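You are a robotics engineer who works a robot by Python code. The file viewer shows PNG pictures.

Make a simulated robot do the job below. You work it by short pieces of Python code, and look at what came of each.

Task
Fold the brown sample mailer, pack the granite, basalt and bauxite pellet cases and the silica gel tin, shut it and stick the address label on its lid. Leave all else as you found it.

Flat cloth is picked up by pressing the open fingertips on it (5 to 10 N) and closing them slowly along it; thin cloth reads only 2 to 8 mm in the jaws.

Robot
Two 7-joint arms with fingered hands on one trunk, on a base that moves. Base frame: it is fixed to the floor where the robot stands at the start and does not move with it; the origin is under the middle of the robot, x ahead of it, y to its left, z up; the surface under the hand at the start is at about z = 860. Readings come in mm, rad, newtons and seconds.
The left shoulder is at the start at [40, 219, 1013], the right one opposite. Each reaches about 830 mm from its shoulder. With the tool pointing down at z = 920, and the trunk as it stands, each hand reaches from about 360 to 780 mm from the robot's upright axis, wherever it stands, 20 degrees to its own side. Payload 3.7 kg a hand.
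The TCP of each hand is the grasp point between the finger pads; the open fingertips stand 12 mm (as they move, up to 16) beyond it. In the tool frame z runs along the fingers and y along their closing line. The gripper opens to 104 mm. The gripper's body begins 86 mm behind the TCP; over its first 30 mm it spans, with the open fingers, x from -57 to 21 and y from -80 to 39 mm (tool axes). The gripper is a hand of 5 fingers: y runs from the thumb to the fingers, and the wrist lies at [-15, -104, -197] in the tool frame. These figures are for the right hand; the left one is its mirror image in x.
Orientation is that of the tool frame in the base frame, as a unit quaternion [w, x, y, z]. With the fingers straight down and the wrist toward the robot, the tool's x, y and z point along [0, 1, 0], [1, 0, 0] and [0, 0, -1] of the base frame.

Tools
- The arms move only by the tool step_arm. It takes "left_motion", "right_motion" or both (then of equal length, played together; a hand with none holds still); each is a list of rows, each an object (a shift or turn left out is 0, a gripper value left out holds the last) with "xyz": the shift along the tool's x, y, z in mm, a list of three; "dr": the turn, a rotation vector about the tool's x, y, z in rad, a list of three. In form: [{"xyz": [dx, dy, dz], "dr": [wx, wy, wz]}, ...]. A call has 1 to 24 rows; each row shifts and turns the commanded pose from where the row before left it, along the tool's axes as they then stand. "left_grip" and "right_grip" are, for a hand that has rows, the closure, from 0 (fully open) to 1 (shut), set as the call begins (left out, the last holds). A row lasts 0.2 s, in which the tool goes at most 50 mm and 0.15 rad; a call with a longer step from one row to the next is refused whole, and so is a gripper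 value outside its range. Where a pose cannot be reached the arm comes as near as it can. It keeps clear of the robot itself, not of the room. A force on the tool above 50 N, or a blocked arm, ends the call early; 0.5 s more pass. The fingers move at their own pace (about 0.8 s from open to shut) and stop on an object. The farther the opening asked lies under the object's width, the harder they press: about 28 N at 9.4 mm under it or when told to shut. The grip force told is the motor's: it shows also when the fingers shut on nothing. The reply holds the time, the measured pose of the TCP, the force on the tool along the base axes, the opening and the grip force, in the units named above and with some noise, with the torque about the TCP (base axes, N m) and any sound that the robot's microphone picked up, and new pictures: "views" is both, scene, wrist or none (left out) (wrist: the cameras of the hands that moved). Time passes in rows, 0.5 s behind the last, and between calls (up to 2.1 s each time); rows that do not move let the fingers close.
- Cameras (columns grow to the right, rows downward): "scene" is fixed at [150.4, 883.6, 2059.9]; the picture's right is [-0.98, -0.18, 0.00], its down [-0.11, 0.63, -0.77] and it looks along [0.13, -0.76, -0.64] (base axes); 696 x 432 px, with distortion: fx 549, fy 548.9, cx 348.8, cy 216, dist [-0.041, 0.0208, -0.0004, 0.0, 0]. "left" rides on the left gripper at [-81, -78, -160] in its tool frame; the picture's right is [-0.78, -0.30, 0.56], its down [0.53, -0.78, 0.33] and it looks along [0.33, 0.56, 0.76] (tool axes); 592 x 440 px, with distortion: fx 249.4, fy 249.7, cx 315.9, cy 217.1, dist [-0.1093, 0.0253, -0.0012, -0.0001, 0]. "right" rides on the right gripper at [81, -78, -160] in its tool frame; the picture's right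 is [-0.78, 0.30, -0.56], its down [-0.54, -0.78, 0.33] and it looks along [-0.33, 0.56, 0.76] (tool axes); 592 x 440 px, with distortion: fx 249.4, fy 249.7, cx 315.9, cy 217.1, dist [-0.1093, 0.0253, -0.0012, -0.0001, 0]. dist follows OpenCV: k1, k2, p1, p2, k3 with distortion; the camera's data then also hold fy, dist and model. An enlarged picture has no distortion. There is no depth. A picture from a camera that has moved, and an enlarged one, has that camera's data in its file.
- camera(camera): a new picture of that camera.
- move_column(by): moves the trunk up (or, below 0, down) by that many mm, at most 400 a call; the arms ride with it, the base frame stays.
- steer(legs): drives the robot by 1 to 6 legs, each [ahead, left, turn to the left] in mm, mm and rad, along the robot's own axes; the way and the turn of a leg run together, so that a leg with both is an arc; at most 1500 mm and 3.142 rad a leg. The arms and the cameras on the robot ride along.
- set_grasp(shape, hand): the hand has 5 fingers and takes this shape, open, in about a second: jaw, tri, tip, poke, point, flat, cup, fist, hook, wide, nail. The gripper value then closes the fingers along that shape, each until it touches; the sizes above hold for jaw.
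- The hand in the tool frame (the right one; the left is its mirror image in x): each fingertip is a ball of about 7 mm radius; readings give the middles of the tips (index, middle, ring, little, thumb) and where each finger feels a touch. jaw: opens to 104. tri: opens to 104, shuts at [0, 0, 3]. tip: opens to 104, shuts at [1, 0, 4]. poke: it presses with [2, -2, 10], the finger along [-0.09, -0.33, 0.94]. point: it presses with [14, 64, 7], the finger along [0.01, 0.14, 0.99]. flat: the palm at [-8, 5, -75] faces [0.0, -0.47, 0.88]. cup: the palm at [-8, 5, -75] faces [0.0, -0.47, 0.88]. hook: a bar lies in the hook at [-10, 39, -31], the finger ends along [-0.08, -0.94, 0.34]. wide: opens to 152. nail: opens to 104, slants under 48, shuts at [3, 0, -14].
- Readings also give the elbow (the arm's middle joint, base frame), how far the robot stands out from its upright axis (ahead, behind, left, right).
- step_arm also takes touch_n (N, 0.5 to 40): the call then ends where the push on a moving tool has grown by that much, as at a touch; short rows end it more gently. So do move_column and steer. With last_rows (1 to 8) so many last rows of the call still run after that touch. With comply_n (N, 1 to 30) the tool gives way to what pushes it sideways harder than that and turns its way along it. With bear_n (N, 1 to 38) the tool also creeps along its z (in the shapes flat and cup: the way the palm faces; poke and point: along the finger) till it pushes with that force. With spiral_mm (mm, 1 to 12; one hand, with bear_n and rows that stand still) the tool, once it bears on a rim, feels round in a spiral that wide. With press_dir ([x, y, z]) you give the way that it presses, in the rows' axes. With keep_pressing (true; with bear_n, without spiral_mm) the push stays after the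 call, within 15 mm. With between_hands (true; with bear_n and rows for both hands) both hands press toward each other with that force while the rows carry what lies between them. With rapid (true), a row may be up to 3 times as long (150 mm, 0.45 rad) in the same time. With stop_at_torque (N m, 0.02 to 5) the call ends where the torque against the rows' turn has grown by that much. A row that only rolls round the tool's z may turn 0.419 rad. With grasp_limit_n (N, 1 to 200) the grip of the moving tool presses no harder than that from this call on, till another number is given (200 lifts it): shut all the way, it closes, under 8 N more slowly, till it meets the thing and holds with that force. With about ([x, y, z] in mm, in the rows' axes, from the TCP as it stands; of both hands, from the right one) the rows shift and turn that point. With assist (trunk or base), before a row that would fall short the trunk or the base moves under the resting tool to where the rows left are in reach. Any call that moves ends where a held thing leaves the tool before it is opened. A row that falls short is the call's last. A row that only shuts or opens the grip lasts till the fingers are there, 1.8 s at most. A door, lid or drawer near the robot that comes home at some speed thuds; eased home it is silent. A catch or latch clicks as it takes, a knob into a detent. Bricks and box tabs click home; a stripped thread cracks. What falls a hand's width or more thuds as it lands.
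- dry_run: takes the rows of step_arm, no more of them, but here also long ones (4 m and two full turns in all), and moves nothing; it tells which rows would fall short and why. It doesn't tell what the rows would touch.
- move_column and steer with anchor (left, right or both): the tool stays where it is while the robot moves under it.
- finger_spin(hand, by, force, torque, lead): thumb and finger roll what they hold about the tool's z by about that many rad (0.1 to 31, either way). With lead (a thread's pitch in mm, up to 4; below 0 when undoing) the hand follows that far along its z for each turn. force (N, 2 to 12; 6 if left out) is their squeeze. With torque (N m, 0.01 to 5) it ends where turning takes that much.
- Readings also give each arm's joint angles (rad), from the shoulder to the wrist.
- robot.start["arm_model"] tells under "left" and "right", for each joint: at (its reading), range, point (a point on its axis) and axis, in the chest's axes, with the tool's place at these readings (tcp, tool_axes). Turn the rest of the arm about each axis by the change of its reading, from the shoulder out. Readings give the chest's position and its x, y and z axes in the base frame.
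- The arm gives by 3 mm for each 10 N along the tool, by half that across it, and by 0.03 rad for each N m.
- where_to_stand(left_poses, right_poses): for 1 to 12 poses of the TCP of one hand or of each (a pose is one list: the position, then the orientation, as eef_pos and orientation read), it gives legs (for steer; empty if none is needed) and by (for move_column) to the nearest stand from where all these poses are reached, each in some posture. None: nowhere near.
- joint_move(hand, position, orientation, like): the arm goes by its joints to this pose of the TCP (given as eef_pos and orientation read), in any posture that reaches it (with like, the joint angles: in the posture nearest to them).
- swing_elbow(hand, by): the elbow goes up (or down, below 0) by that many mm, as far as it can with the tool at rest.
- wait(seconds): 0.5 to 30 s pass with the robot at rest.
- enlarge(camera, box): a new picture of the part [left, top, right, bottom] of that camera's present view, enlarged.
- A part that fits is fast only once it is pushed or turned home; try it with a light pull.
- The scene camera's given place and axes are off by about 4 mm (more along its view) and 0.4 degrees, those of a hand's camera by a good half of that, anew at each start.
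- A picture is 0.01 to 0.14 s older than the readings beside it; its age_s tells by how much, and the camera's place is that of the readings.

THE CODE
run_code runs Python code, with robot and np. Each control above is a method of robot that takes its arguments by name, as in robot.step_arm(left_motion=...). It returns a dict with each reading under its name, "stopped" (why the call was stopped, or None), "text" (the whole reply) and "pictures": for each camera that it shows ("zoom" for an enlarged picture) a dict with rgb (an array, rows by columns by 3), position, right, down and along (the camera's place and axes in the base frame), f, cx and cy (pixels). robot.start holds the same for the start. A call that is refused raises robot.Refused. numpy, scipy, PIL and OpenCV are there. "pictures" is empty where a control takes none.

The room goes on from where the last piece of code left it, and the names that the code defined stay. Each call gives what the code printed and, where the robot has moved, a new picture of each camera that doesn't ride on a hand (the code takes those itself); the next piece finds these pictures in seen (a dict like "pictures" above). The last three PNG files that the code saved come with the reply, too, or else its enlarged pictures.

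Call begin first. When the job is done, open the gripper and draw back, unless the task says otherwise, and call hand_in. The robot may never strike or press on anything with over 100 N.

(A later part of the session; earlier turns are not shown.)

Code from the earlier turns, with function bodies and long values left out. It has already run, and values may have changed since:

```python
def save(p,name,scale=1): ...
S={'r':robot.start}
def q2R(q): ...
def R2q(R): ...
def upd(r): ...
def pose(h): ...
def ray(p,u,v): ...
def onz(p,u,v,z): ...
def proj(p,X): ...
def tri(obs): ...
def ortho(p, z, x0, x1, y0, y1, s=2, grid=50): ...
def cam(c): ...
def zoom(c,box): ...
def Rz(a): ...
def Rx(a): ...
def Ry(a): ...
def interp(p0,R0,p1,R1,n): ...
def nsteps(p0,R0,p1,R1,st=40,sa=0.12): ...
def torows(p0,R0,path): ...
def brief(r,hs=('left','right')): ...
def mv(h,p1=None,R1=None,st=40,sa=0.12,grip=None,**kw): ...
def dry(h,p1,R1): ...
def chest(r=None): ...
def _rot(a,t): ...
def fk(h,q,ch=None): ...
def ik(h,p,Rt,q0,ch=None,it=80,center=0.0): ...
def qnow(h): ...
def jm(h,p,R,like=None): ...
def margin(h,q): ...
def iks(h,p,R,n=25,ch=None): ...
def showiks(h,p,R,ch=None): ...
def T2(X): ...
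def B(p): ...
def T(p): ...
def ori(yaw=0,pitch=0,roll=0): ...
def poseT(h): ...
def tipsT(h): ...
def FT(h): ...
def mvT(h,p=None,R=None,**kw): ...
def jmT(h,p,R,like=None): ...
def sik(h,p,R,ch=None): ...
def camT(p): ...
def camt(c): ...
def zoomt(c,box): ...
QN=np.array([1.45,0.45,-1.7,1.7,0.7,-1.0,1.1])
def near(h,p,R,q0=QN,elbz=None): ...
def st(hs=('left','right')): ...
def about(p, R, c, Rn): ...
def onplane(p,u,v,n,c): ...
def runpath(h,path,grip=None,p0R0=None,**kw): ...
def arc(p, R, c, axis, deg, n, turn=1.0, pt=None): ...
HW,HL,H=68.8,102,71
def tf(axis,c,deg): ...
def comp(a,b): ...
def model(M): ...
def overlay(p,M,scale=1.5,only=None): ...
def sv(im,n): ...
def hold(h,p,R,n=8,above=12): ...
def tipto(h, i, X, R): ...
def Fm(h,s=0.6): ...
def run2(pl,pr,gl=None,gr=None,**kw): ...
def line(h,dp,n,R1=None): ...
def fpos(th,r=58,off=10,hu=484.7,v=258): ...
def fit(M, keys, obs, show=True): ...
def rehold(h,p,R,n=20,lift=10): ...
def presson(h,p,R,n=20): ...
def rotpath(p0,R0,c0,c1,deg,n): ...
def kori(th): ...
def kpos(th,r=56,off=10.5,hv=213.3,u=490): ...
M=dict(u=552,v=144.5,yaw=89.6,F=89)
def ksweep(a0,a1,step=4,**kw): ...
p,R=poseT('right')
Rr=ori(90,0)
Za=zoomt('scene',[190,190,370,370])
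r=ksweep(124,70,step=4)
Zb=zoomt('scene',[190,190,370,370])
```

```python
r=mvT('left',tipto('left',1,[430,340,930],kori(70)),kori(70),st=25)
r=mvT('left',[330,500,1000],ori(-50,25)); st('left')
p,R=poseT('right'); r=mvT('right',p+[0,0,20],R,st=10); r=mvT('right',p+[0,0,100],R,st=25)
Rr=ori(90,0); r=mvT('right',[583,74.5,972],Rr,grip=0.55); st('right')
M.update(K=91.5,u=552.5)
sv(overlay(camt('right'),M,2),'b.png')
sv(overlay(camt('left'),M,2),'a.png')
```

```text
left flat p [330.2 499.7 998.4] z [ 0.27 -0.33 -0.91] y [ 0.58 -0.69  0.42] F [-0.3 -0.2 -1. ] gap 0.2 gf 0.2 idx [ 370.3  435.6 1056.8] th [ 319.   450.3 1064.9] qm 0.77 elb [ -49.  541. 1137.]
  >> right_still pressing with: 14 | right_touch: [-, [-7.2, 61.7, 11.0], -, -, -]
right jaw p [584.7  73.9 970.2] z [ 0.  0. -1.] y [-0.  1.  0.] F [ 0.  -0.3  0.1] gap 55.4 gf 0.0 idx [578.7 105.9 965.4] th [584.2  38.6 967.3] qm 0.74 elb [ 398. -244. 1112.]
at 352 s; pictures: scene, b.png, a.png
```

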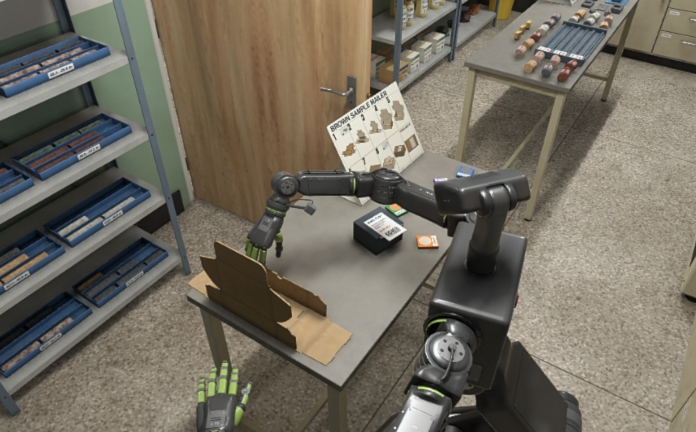

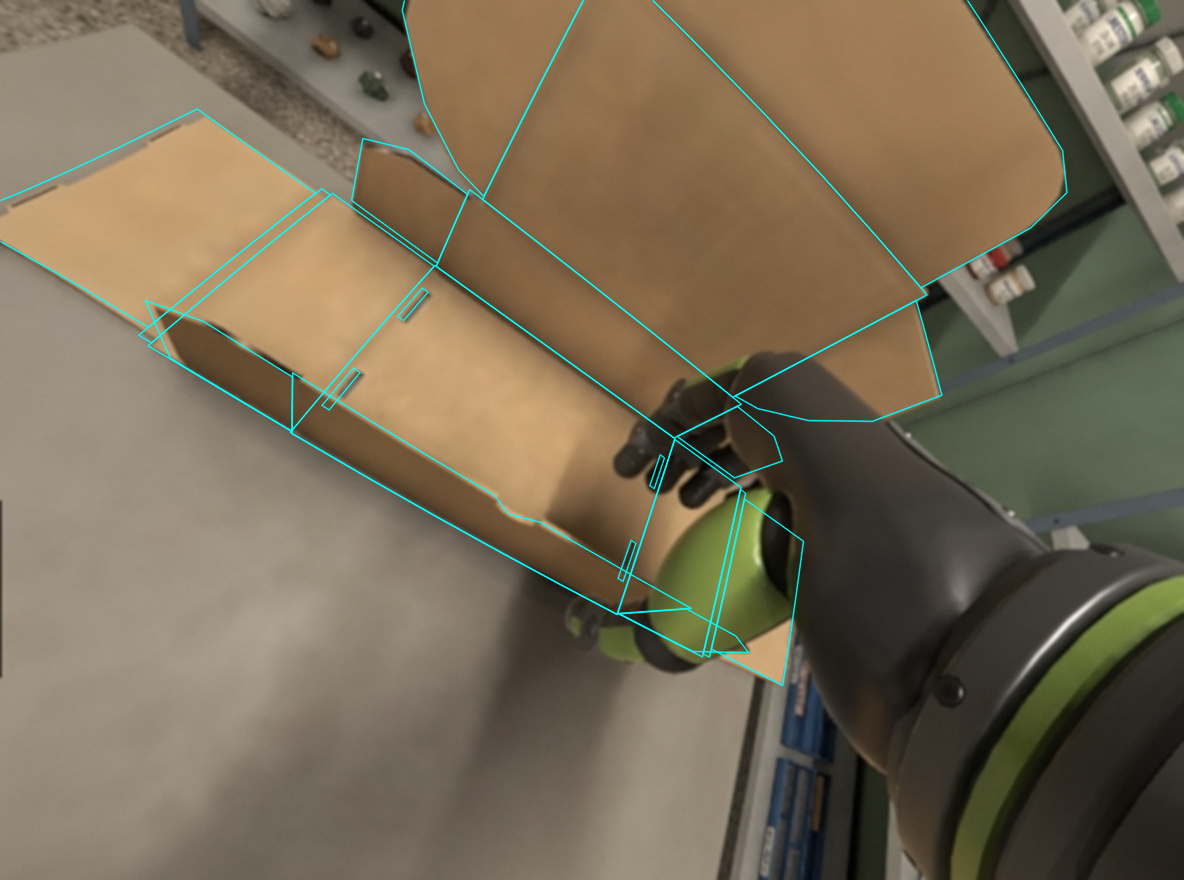

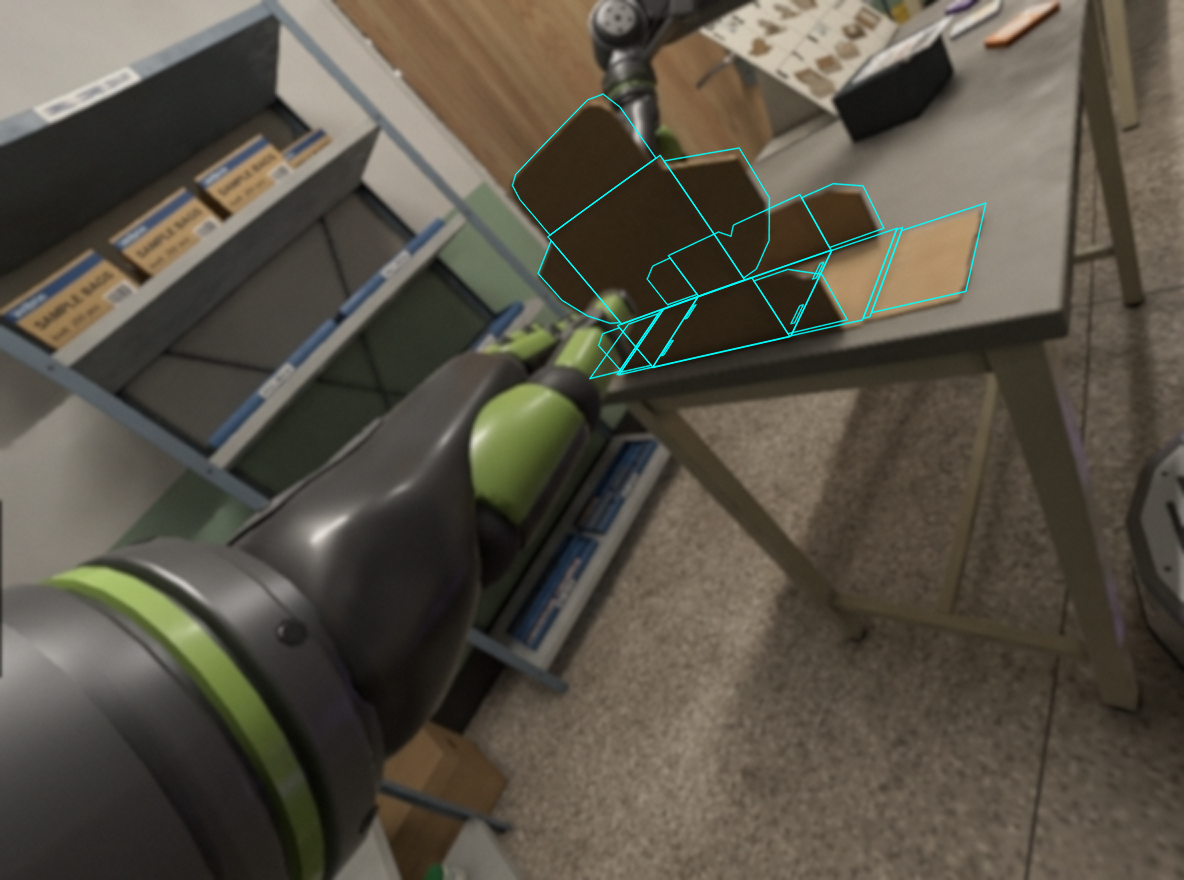

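```python
Rr=ori(95,0)
r=mvT('right',[583,75,916],Rr,st=8,touch_n=3); st('right')
r=upd(robot.step_arm(right_motion=[{}]*6,right_grip=1.0,grasp_limit_n=15)); st('right')
p,R=poseT('right'); r=mvT('right',p+[0,0,7],R,st=4)
p0,R0_=poseT('right')
path=rotpath(p0,R0_,np.array([552.5,144.5,0.]),np.array([535,105,0.]),-89,30)
r=runpath('right',path,touch_n=6); st('right')
p,R=poseT('right'); r=mvT('right',p+[0,0,-9],R,st=2,touch_n=2); st('right')
M.update(u=535,v=105,yaw=0)
sv(overlay(camt('right'),M,2),'b.png')
sv(overlay(zoomt('scene',[170,190,370,390]),M,1.6),'a.png')
```

```text
right jaw p [583.2  77.2 918.4] z [ 0. -0. -1.] y [-0.09  1.   -0.  ] F [0.4 0.3 0.5] gap 46.3 gf 0.1 idx [574.5 106.6 914.4] th [586.6  45.4 916.3] qm 0.76 elb [ 399. -235. 1091.]
right jaw p [583.7  76.9 918.2] z [ 0.  0. -1.] y [-0.09  1.    0.  ] F [-0.7 -1.1 -0.6] gap 0.1 gf 15.2 idx [577.6  81.9 914.8] th [583.7  69.  915.4] qm 0.76 elb [ 399. -235. 1091.]
  >> left_mean force: [0.07, 0.14, 0.15] | right_mean force: [-0.18, 0.12, 0.02] | right_touch: [[7.6, 2.4, 3.0], [-10.3, -1.1, 4.1], [-26.5, -4.9, -0.2], -, [0.0, -3.4, 2.6]]
right jaw p [466.2  73.7 923.7] z [ 0. -0. -1.] y [0.99 0.1  0.  ] F [ 0.5 -0.2 -0.1] gap 0.1 gf 14.8 idx [472.9  79.7 918.9] th [459.1  73.4 921.5] qm 0.34 elb [ 400. -244. 1106.]
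  >> right_touch: [[5.3, 2.2, 4.0], [-9.6, -1.4, 3.6], [-27.0, -4.6, -0.1], -, [-1.2, -2.3, 2.1]]
right jaw p [465.8  74.8 918.4] z [-0. -0. -1.] y [ 0.99  0.1  -0.  ] F [-0.3 -0.5  0. ] gap 0.1 gf 14.7 idx [472.5  80.9 913.6] th [459.4  74.2 915.7] qm 0.35 elb [ 398. -248. 1101.]
STOPPED: stopped in row 5 (right hand): the force on the tool changed by as much as was asked; the commanded pose now lies on the row's line, as far along as the tool got
  >> right_touch: [[6.0, 1.8, 4.2], [-10.5, -0.9, 5.0], [-27.2, -4.7, 0.1], -, [-1.3, -2.0, 2.8]] | stopped in row 5 (right hand): the force on the tool changed by as much as was asked; the commanded pose now lies on the row's line, as far along as the tool got
at 368 s; pictures: scene, b.png, a.png
```

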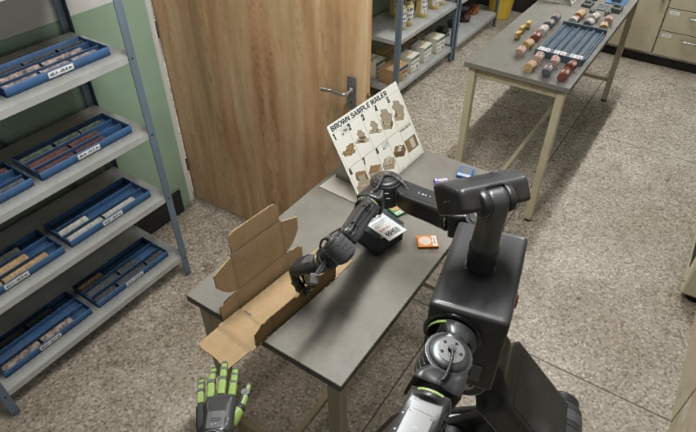

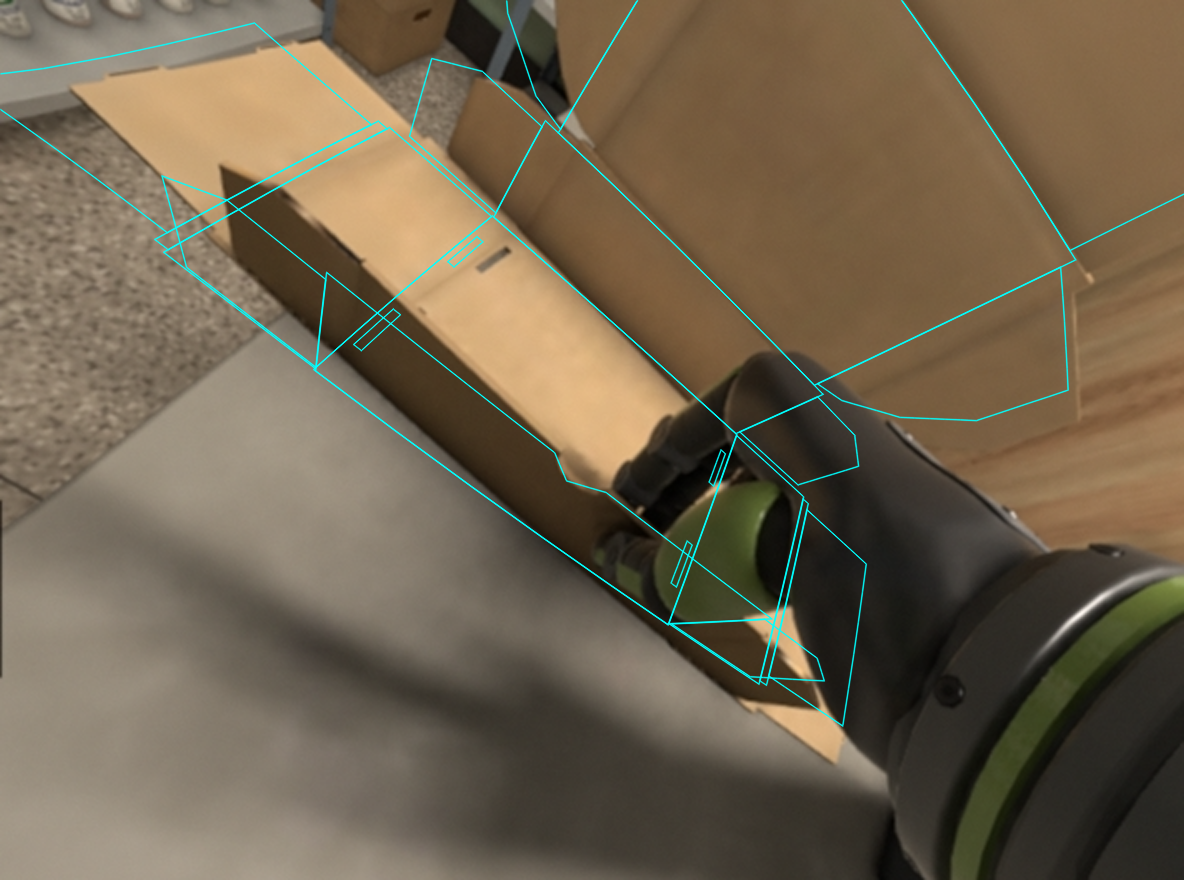

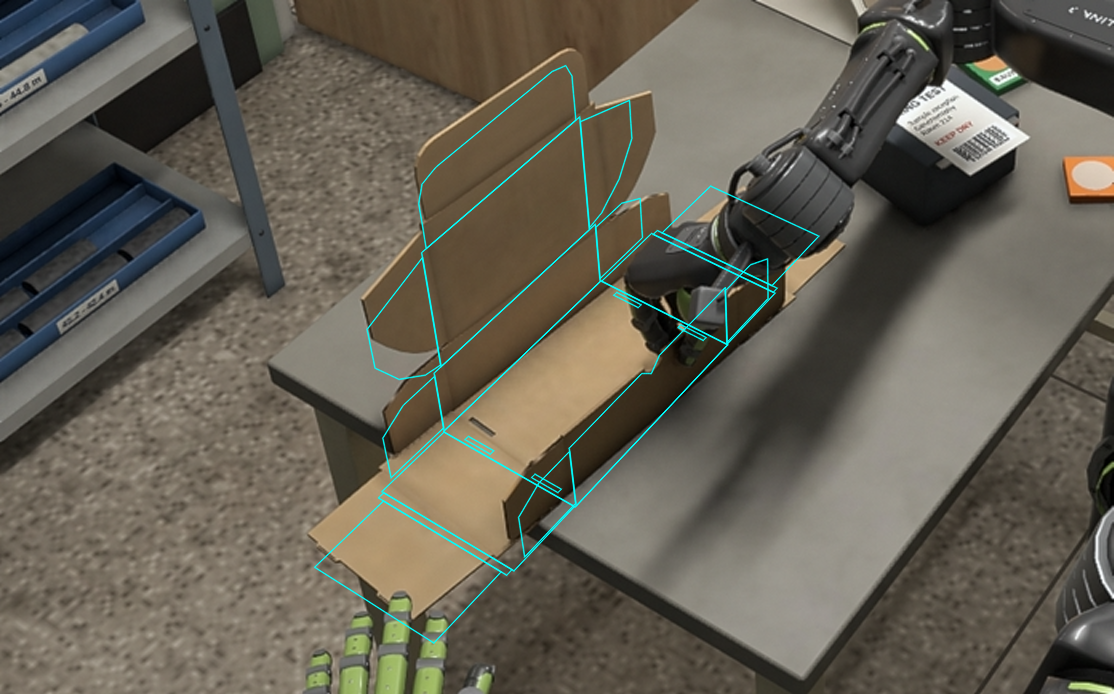

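```python
p,R=poseT('right'); r=mvT('right',p+[0,2,2],Rz(5.5)@R,st=2,sa=0.02)
p,R=poseT('right'); r=mvT('right',p+[0,0,-3],R,st=1.5,touch_n=2)
r=upd(robot.step_arm(right_motion=[{}]*4,right_grip=0.6,grasp_limit_n=200))
p,R=poseT('right'); r=mvT('right',p+[0,0,55],R,st=15); st('right')
Rc=camt('right'); sv(overlay(Rc,M,2),'b.png')
Sc=zoomt('scene',[170,190,370,390]); sv(overlay(Sc,{**M,'v':101.5},1.6),'a.png')
```

```text
right jaw p [464.5  75.2 972.3] z [-0. -0. -1.] y [ 0.98  0.2  -0.  ] F [-1.  -0.2 -0.1] gap 42.4 gf 0.2 idx [489.8  86.6 967.9] th [436.2  69.  969.4] qm 0.33 elb [ 397. -250. 1129.]
at 374 s; pictures: scene, b.png, a.png
```

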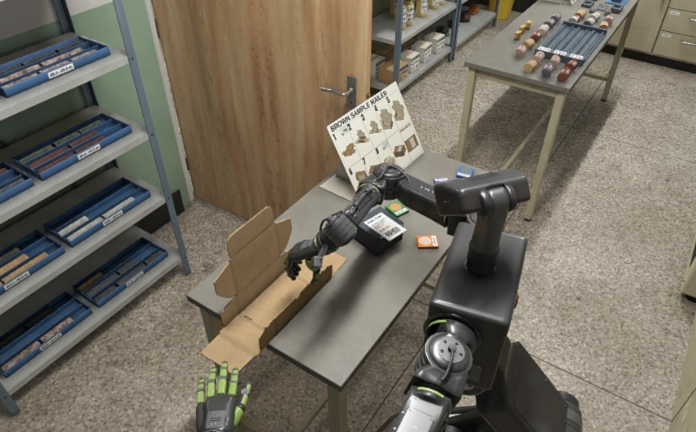

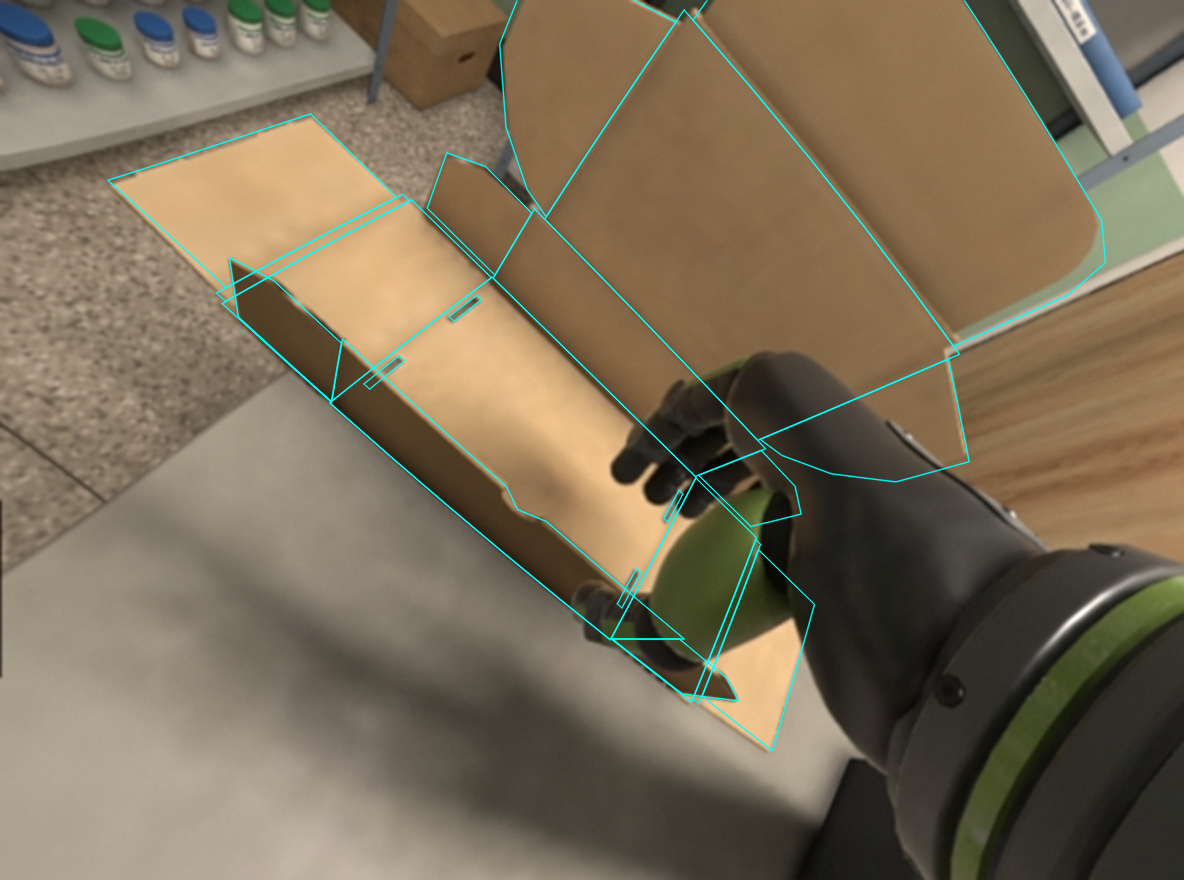

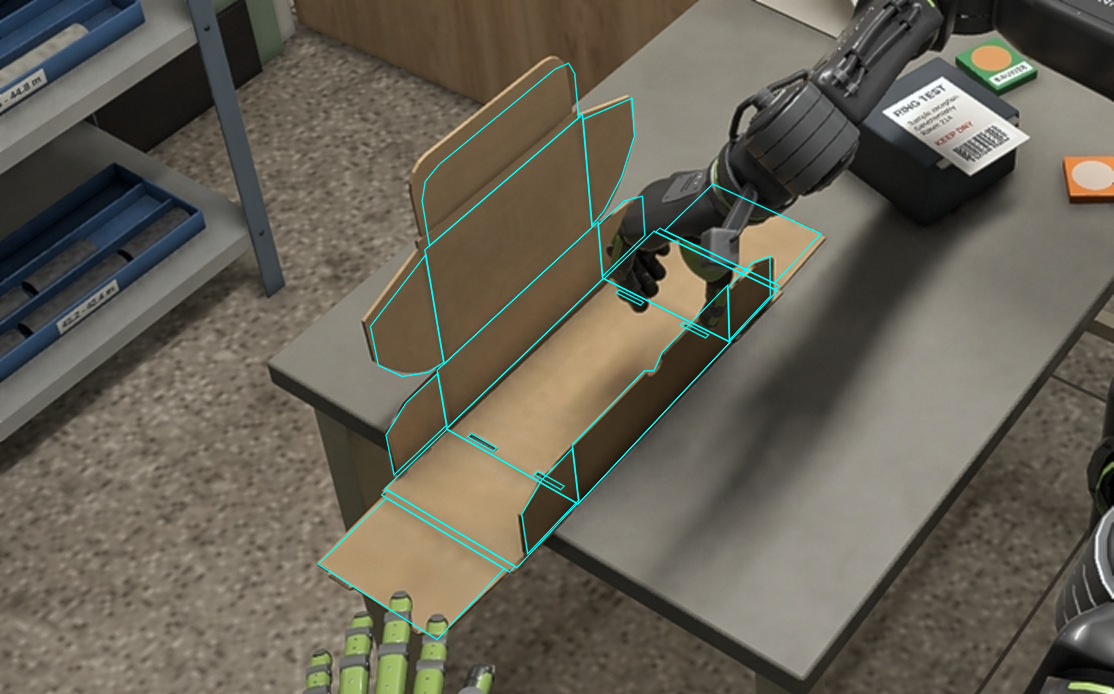

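```python
Rr=ori(70,3)
r=mvT('right',[528,62,975],Rr,grip=1.0); r=upd(robot.step_arm(right_motion=[{}]*2)); r=mvT('right',[528,62,884],Rr,st=15,touch_n=3); presson('right',[528,62,874],Rr,12)
upd(robot.set_grasp(shape='point',hand='left')); print(S['r']['left_fingertips'],qnow('left'))
def ear(M,which,phi,r=47,off=10,z=905):
    # which: 'FL','KL','FR','KR'
    s=1 if which[1]=='L' else -1; k=1 if which[0]=='F' else -1; a=np.radians(phi)
    loc=np.array([-k*HW+k*(r*np.sin(a)-off*np.cos(a)),s*(101+r*np.cos(a)+off*np.sin(a)),0])
    return Rz(M['yaw'])@loc+[M['u'],M['v'],z]
RK=ori(0,0,-25); print(RK[:,2])
for R_,w in ((RK,'KL'),(ori(-70,5),'FL')):
    q=qnow('left')
    for phi in (0,60,125): q=near('left',tipto('left',0,ear(M,w,phi),R_),R_,q)
    q=QN
    for phi in (0,60,125): q=near('left',tipto('left',0,ear(M,w,phi),R_),R_,q)
```

```text
right jaw p [528.8  62.7 874.8] z [ 0.02  0.06 -1.  ] y [0.34 0.94 0.06] F [-1.5 -0.6 12.6] gap 0.0 gf 28.1 idx [523.1  68.6 871.3] th [528.6  63.  874.1] qm 0.89 elb [ 378. -318. 1057.]
  >> left_mean force: [-0.04, -0.09, 0.05] | right_mean force: [-0.69, -1.18, 10.83] | right_still pressing with: 12
[[-13.4, 59.9, 2.3], [9.8, -7.4, -52.0], [25.6, -10.5, -57.6], [38.5, -10.9, -60.0], [-18.3, 32.4, -25.7]] [ 1.801  1.545 -1.789  1.452 -0.522  1.232  1.777]
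[ 0.    -0.423 -0.906]
left [ 2.007  0.542 -2.546  1.441 -0.316  0.25   2.982] err 3.8 0.028 m 0.02 elb [ 214.  431. 1229.]
left [ 2.041  0.639 -2.546  1.62  -0.375  0.174  2.982] err 11.3 0.080 m 0.02 elb [ 191.  453. 1230.]
left [ 2.042  0.552 -2.546  1.695 -0.293  0.061  2.982] err 14.4 0.115 m 0.02 elb [ 208.  433. 1237.]
left [ 1.471  0.783 -1.589  1.473  1.535 -0.717  0.618] err 0.0 0.000 m 0.98 elb [ 182.  481. 1102.]
left [ 1.492  0.888 -1.633  1.708  1.391 -0.702  0.819] err 0.0 0.000 m 0.81 elb [ 155.  500. 1108.]
left [ 1.504  0.816 -1.655  1.798  1.217 -0.73   1.063] err 0.0 0.000 m 0.72 elb [ 174.  487. 1109.]
left [ 1.708  0.926 -1.9    1.487 -0.787  0.972  1.963] err 0.0 0.000 m 0.67 elb [ 143.  506. 1148.]
left [ 1.671  0.77  -1.873  1.288 -0.745  1.007  1.931] err 0.0 0.000 m 0.69 elb [ 185.  479. 1145.]
left [ 1.684  0.69  -1.889  1.339 -0.77   0.916  2.036] err 0.0 0.000 m 0.68 elb [ 204.  463. 1149.]
left [ 1.542  0.947 -1.649  1.488  2.201 -1.054 -1.095] err 0.0 0.000 m 0.66 elb [ 139.  509. 1119.]
left [ 1.535  0.789 -1.638  1.289  2.222 -1.085 -1.128] err 0.1 0.000 m 0.64 elb [ 181.  482. 1117.]
left [ 1.549  0.712 -1.66   1.34   2.184 -1.003 -1.015] err 0.0 0.000 m 0.68 elb [ 201.  467. 1119.]
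at 387 s; pictures: scene
```

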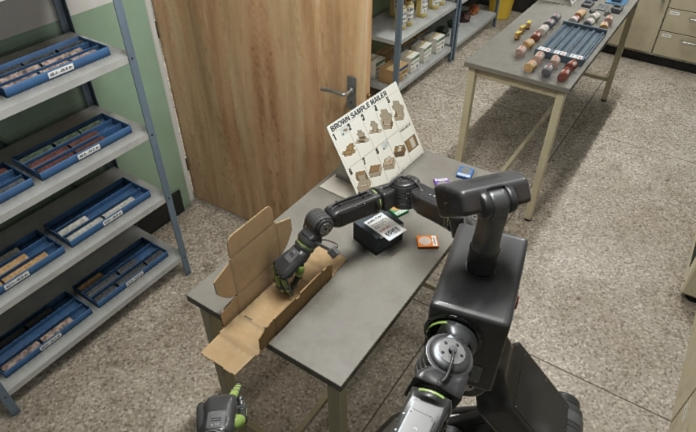

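```python
q=near('left',[360,460,1020],RK,[1.5,1.3,-1.6,1.8,1.5,-0.8,0.6])
r=jmT('left',[360,460,1020],RK,q); st('left'); print(qnow('left'))
r=mvT('left',tipto('left',0,[620,305,930],RK),RK,st=30)
r=mvT('left',tipto('left',0,[620,295,905],RK),RK,st=10,touch_n=3)
r=mvT('left',tipto('left',0,[619,253,905],RK),RK,st=6,touch_n=2); st('left')
sv(overlay(camt('right'),M,1.5),'b.png')
sv(overlay(camt('left'),M,1.5),'a.png')
```

```text
left [ 1.653  1.5   -1.445  1.729  1.977 -1.105  0.118] err 0.0 0.000 m 0.78 elb [ -31.  543. 1132.]
left point p [ 360.1  460.4 1019.5] z [-0.   -0.42 -0.91] y [ 1.  0. -0.] F [1.3 0.8 0. ] gap 0.2 gf 0.0 idx [ 418.3  447.4 1022.3] th [ 391.7  455.  1051. ] qm 0.79 elb [ -29.  541. 1134.]
  >> right_still pressing with: 12
[ 1.73   1.499 -1.527  1.721  1.986 -1.103  0.11 ]
left point p [562.6 265.3 902.4] z [-0.   -0.42 -0.91] y [ 1. -0. -0.] F [ 0.6  1.  -0.1] gap 0.2 gf 0.1 idx [620.7 252.1 905.4] th [594.  259.8 934. ] qm 0.89 elb [ 190.  474. 1120.]
  >> right_still pressing with: 12
at 397 s; pictures: scene, b.png, a.png
```

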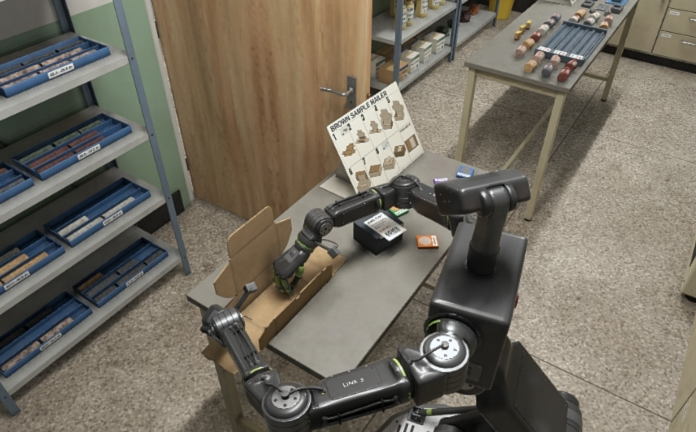

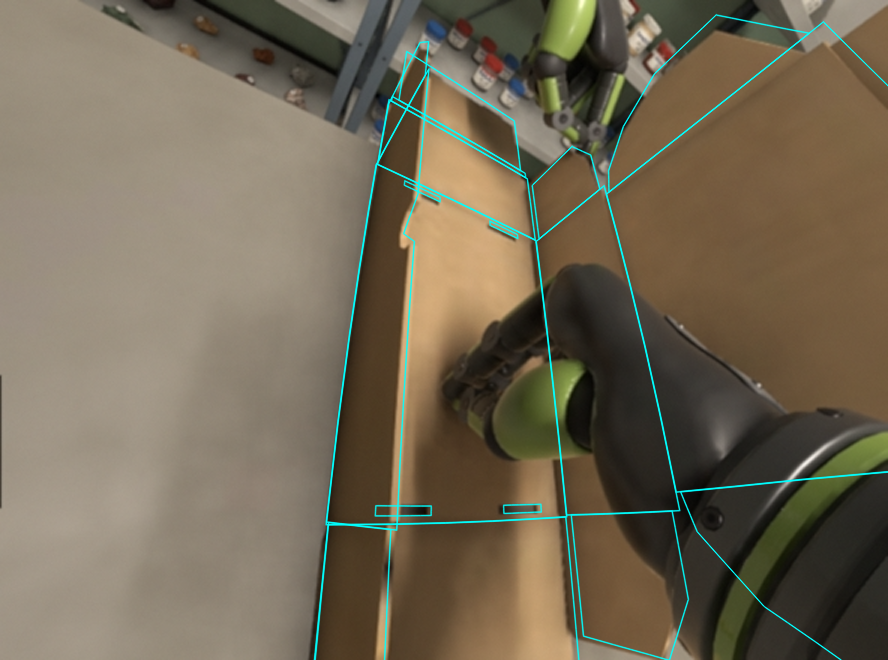

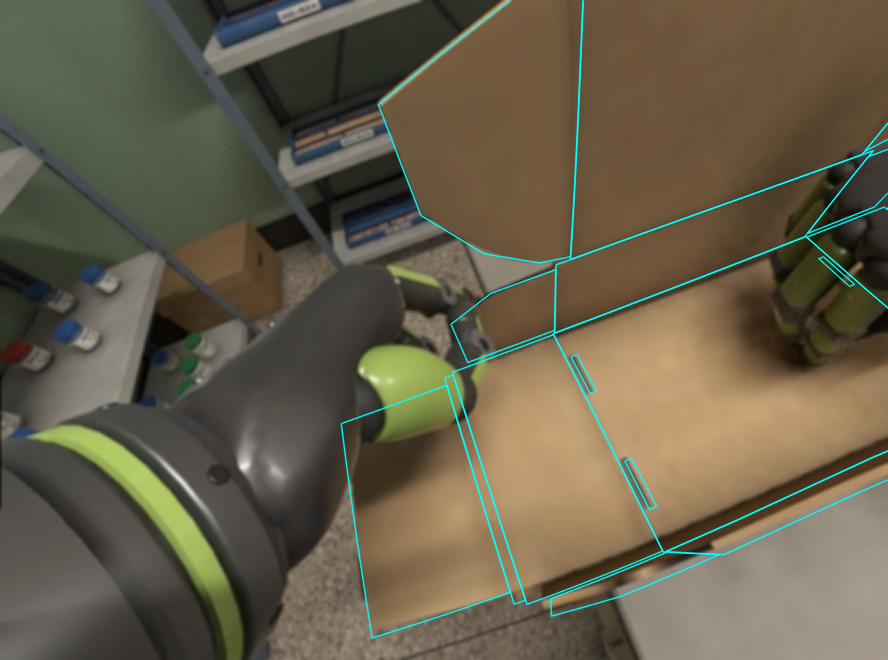

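```python
def esweep(h,w,R_,a0,a1,step=7,r=46,z=905,**kw):
    n=max(1,int(np.ceil(abs(a1-a0)/step)))
    return runpath(h,[(tipto(h,0,ear(M,w,a,r=r,z=z),R_),R_) for a in np.linspace(a0,a1,n+1)[1:]],**kw)
r=esweep('left','KL',RK,-7,60,touch_n=5); print(r['stopped'],Fm('left').round(2),tipsT('left')[0].round(1))
if not r['stopped']:
    r=esweep('left','KL',RK,60,125,touch_n=5); print(r['stopped'],Fm('left').round(2),tipsT('left')[0].round(1))
    sv(overlay(camt('left'),{**M,'eKL':125},1.5),'a.png')
    r=esweep('left','KL',RK,125,70,step=10)
    sv(overlay(camt('left'),{**M,'eKL':90},1.5),'b.png')
    sv(overlay(camt('right'),{**M,'eKL':90},1.5),'c.png')
```

```text
None [2.67 2.06 0.09] [572.6 240.6 909.8]
None [-0.37  0.82  0.13] [560.  186.3 903. ]
at 407 s; pictures: scene, a.png, b.png, c.png
```

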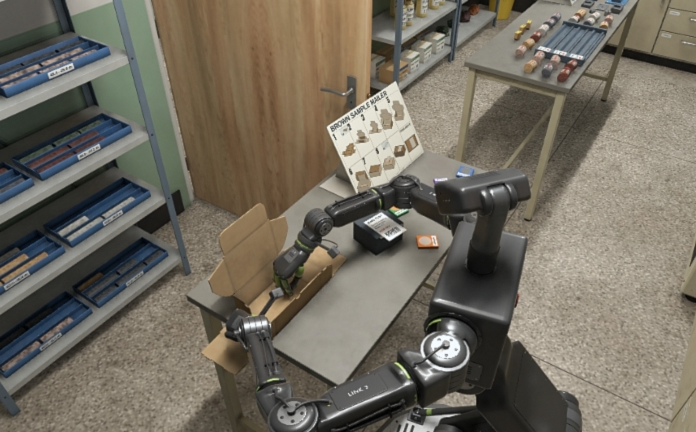

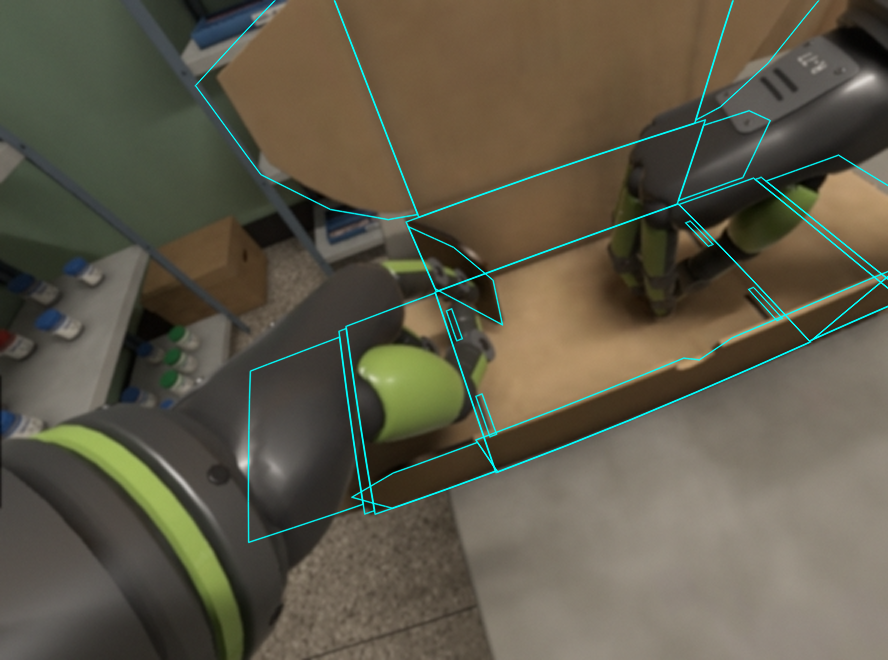

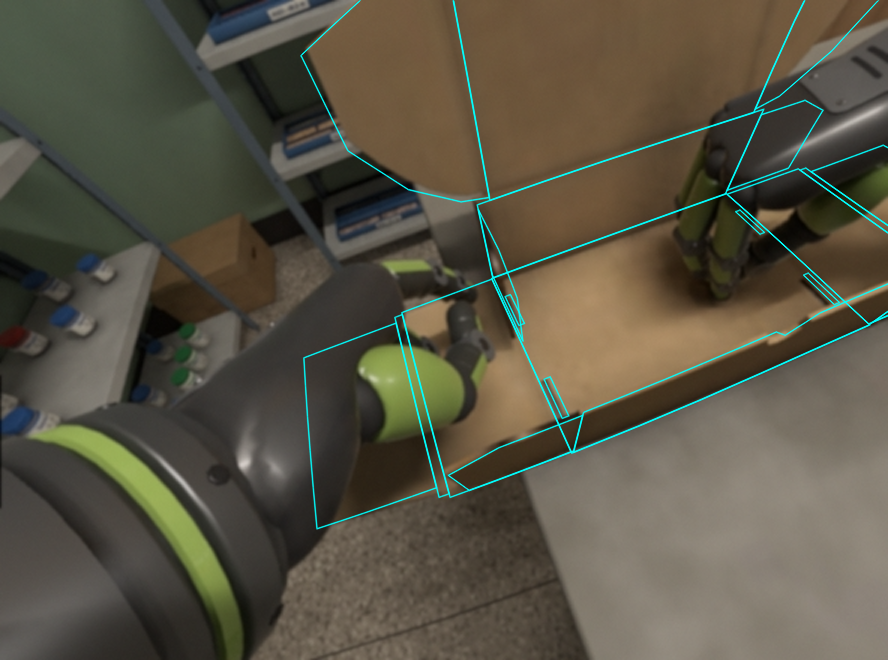

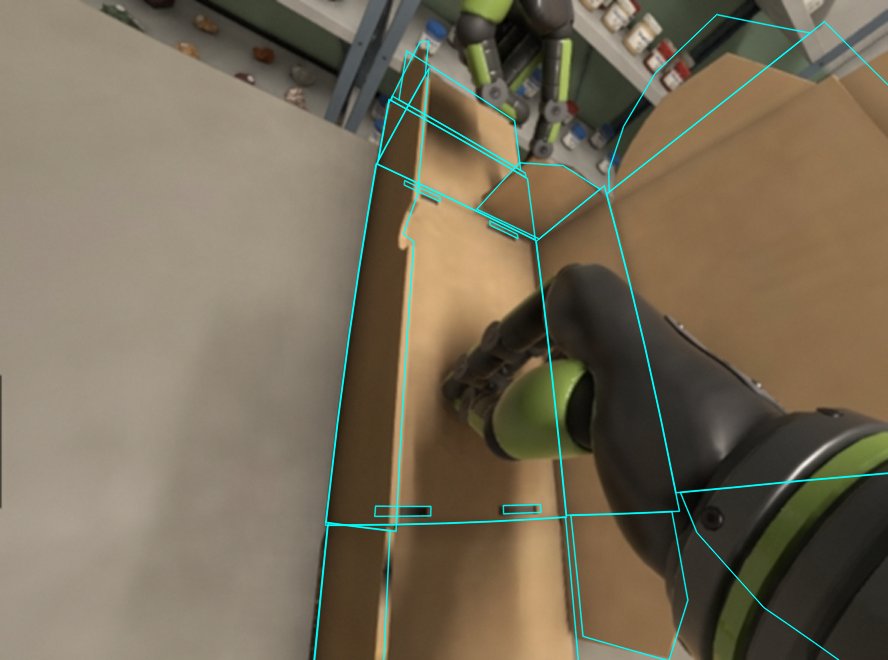

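```python
r=esweep('left','KL',RK,70,133,touch_n=5); print(r['stopped'],Fm('left').round(2),tipsT('left')[0].round(1))
r=esweep('left','KL',RK,133,75,step=10)
p,R=poseT('left'); r=mvT('left',p+[-10,25,10],R)
Z=zoomt('left',[290,100,430,300]); sv(overlay(Z,{**M,'eKL':92,'K':89},1.6),'a.png'); save(Z,'b.png',1.6)
```

```text
None [-0.42  0.85  0.15] [564.2 183.  905.8]
at 412 s; pictures: scene, a.png, b.png
```

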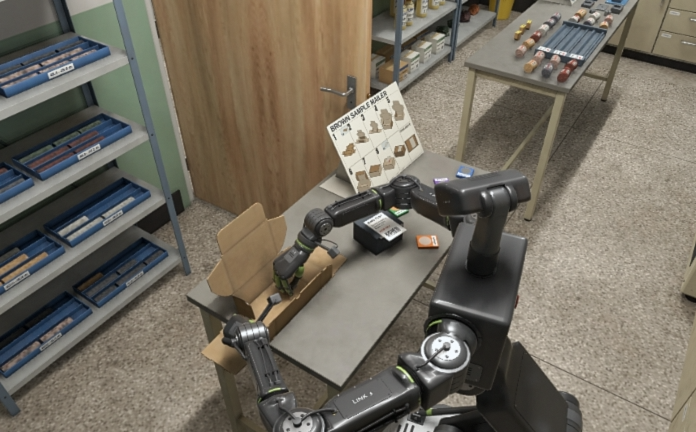

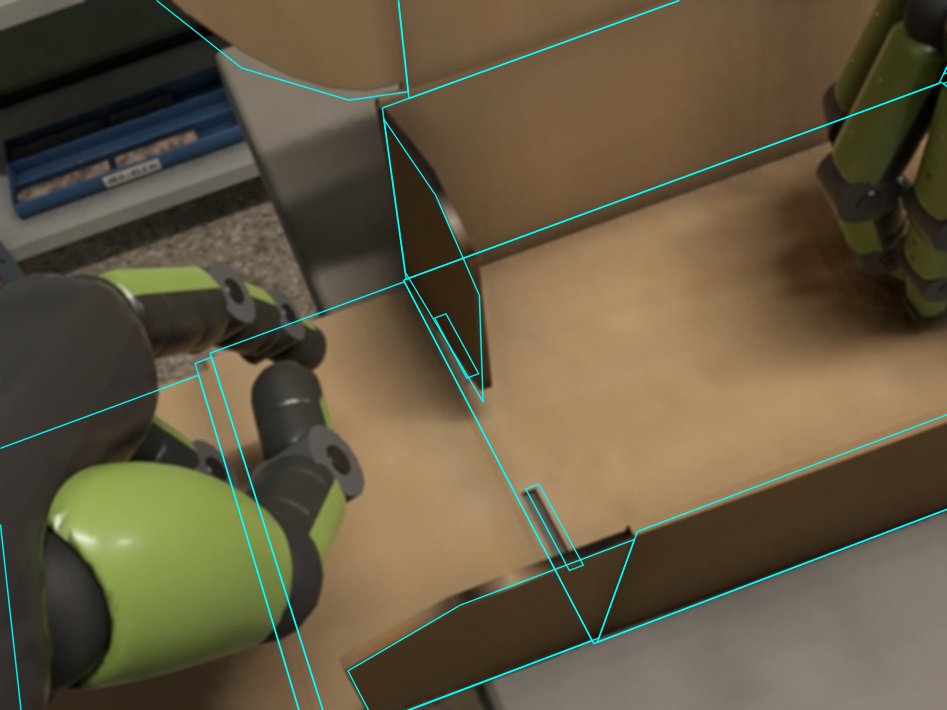

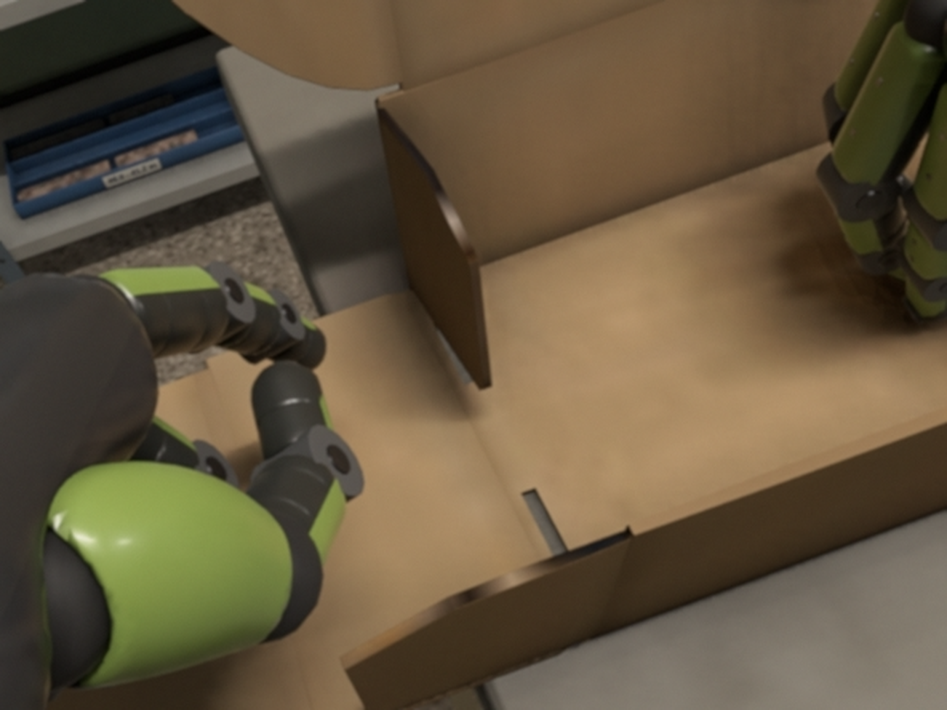

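```python
M.update(eKL=94,K=87)
RF=ori(-65,5)
r=mvT('left',tipto('left',0,[560,290,965],RK),RK,st=25)
r=mvT('left',tipto('left',0,[445,285,965],RF),RF,st=30); st('left')
r=mvT('left',tipto('left',0,[448,253,905],RF),RF,st=10,touch_n=2.5); st('left')
if not r['stopped']:
    r=esweep('left','FL',RF,-7,60,touch_n=5); print(r['stopped'],Fm('left').round(2),tipsT('left')[0].round(1))
if not r['stopped']:
    r=esweep('left','FL',RF,60,131,touch_n=5); print(r['stopped'],Fm('left').round(2),tipsT('left')[0].round(1))
    sv(overlay(camt('left'),{**M,'eFL':131},1.5),'a.png')
    r=esweep('left','FL',RF,131,70,step=10)
    p,R=poseT('left'); r=mvT('left',p+[0,30,15],R)
    sv(overlay(camt('left'),{**M,'eFL':92},1.5),'b.png')
    sv(overlay(camt('right'),{**M,'eFL':92},1.5),'c.png')
```

```text
left point p [431.9 346.8 959. ] z [ 0.05 -0.08 -1.  ] y [ 0.42 -0.9   0.09] F [ 0.3 -0.2  0.4] gap 95.7 gf 0.0 idx [445.8 284.5 964.7] th [427.3 312.8 988. ] qm 0.76 elb [ 106.  518. 1125.]
  >> right_still pressing with: 12
left point p [434.6 314.1 900.2] z [ 0.03 -0.08 -1.  ] y [ 0.42 -0.9   0.08] F [0.3 0.1 0.5] gap 95.7 gf 0.1 idx [448.6 251.8 905.6] th [430.5 280.1 929.2] qm 0.83 elb [ 115.  515. 1104.]
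  >> right_still pressing with: 12
None [-0.92  1.08 -0.28] [500.3 237.5 905.4]
None [0.39 0.43 0.34] [508.  184.8 906.6]
at 428 s; pictures: scene, a.png, b.png, c.png
```

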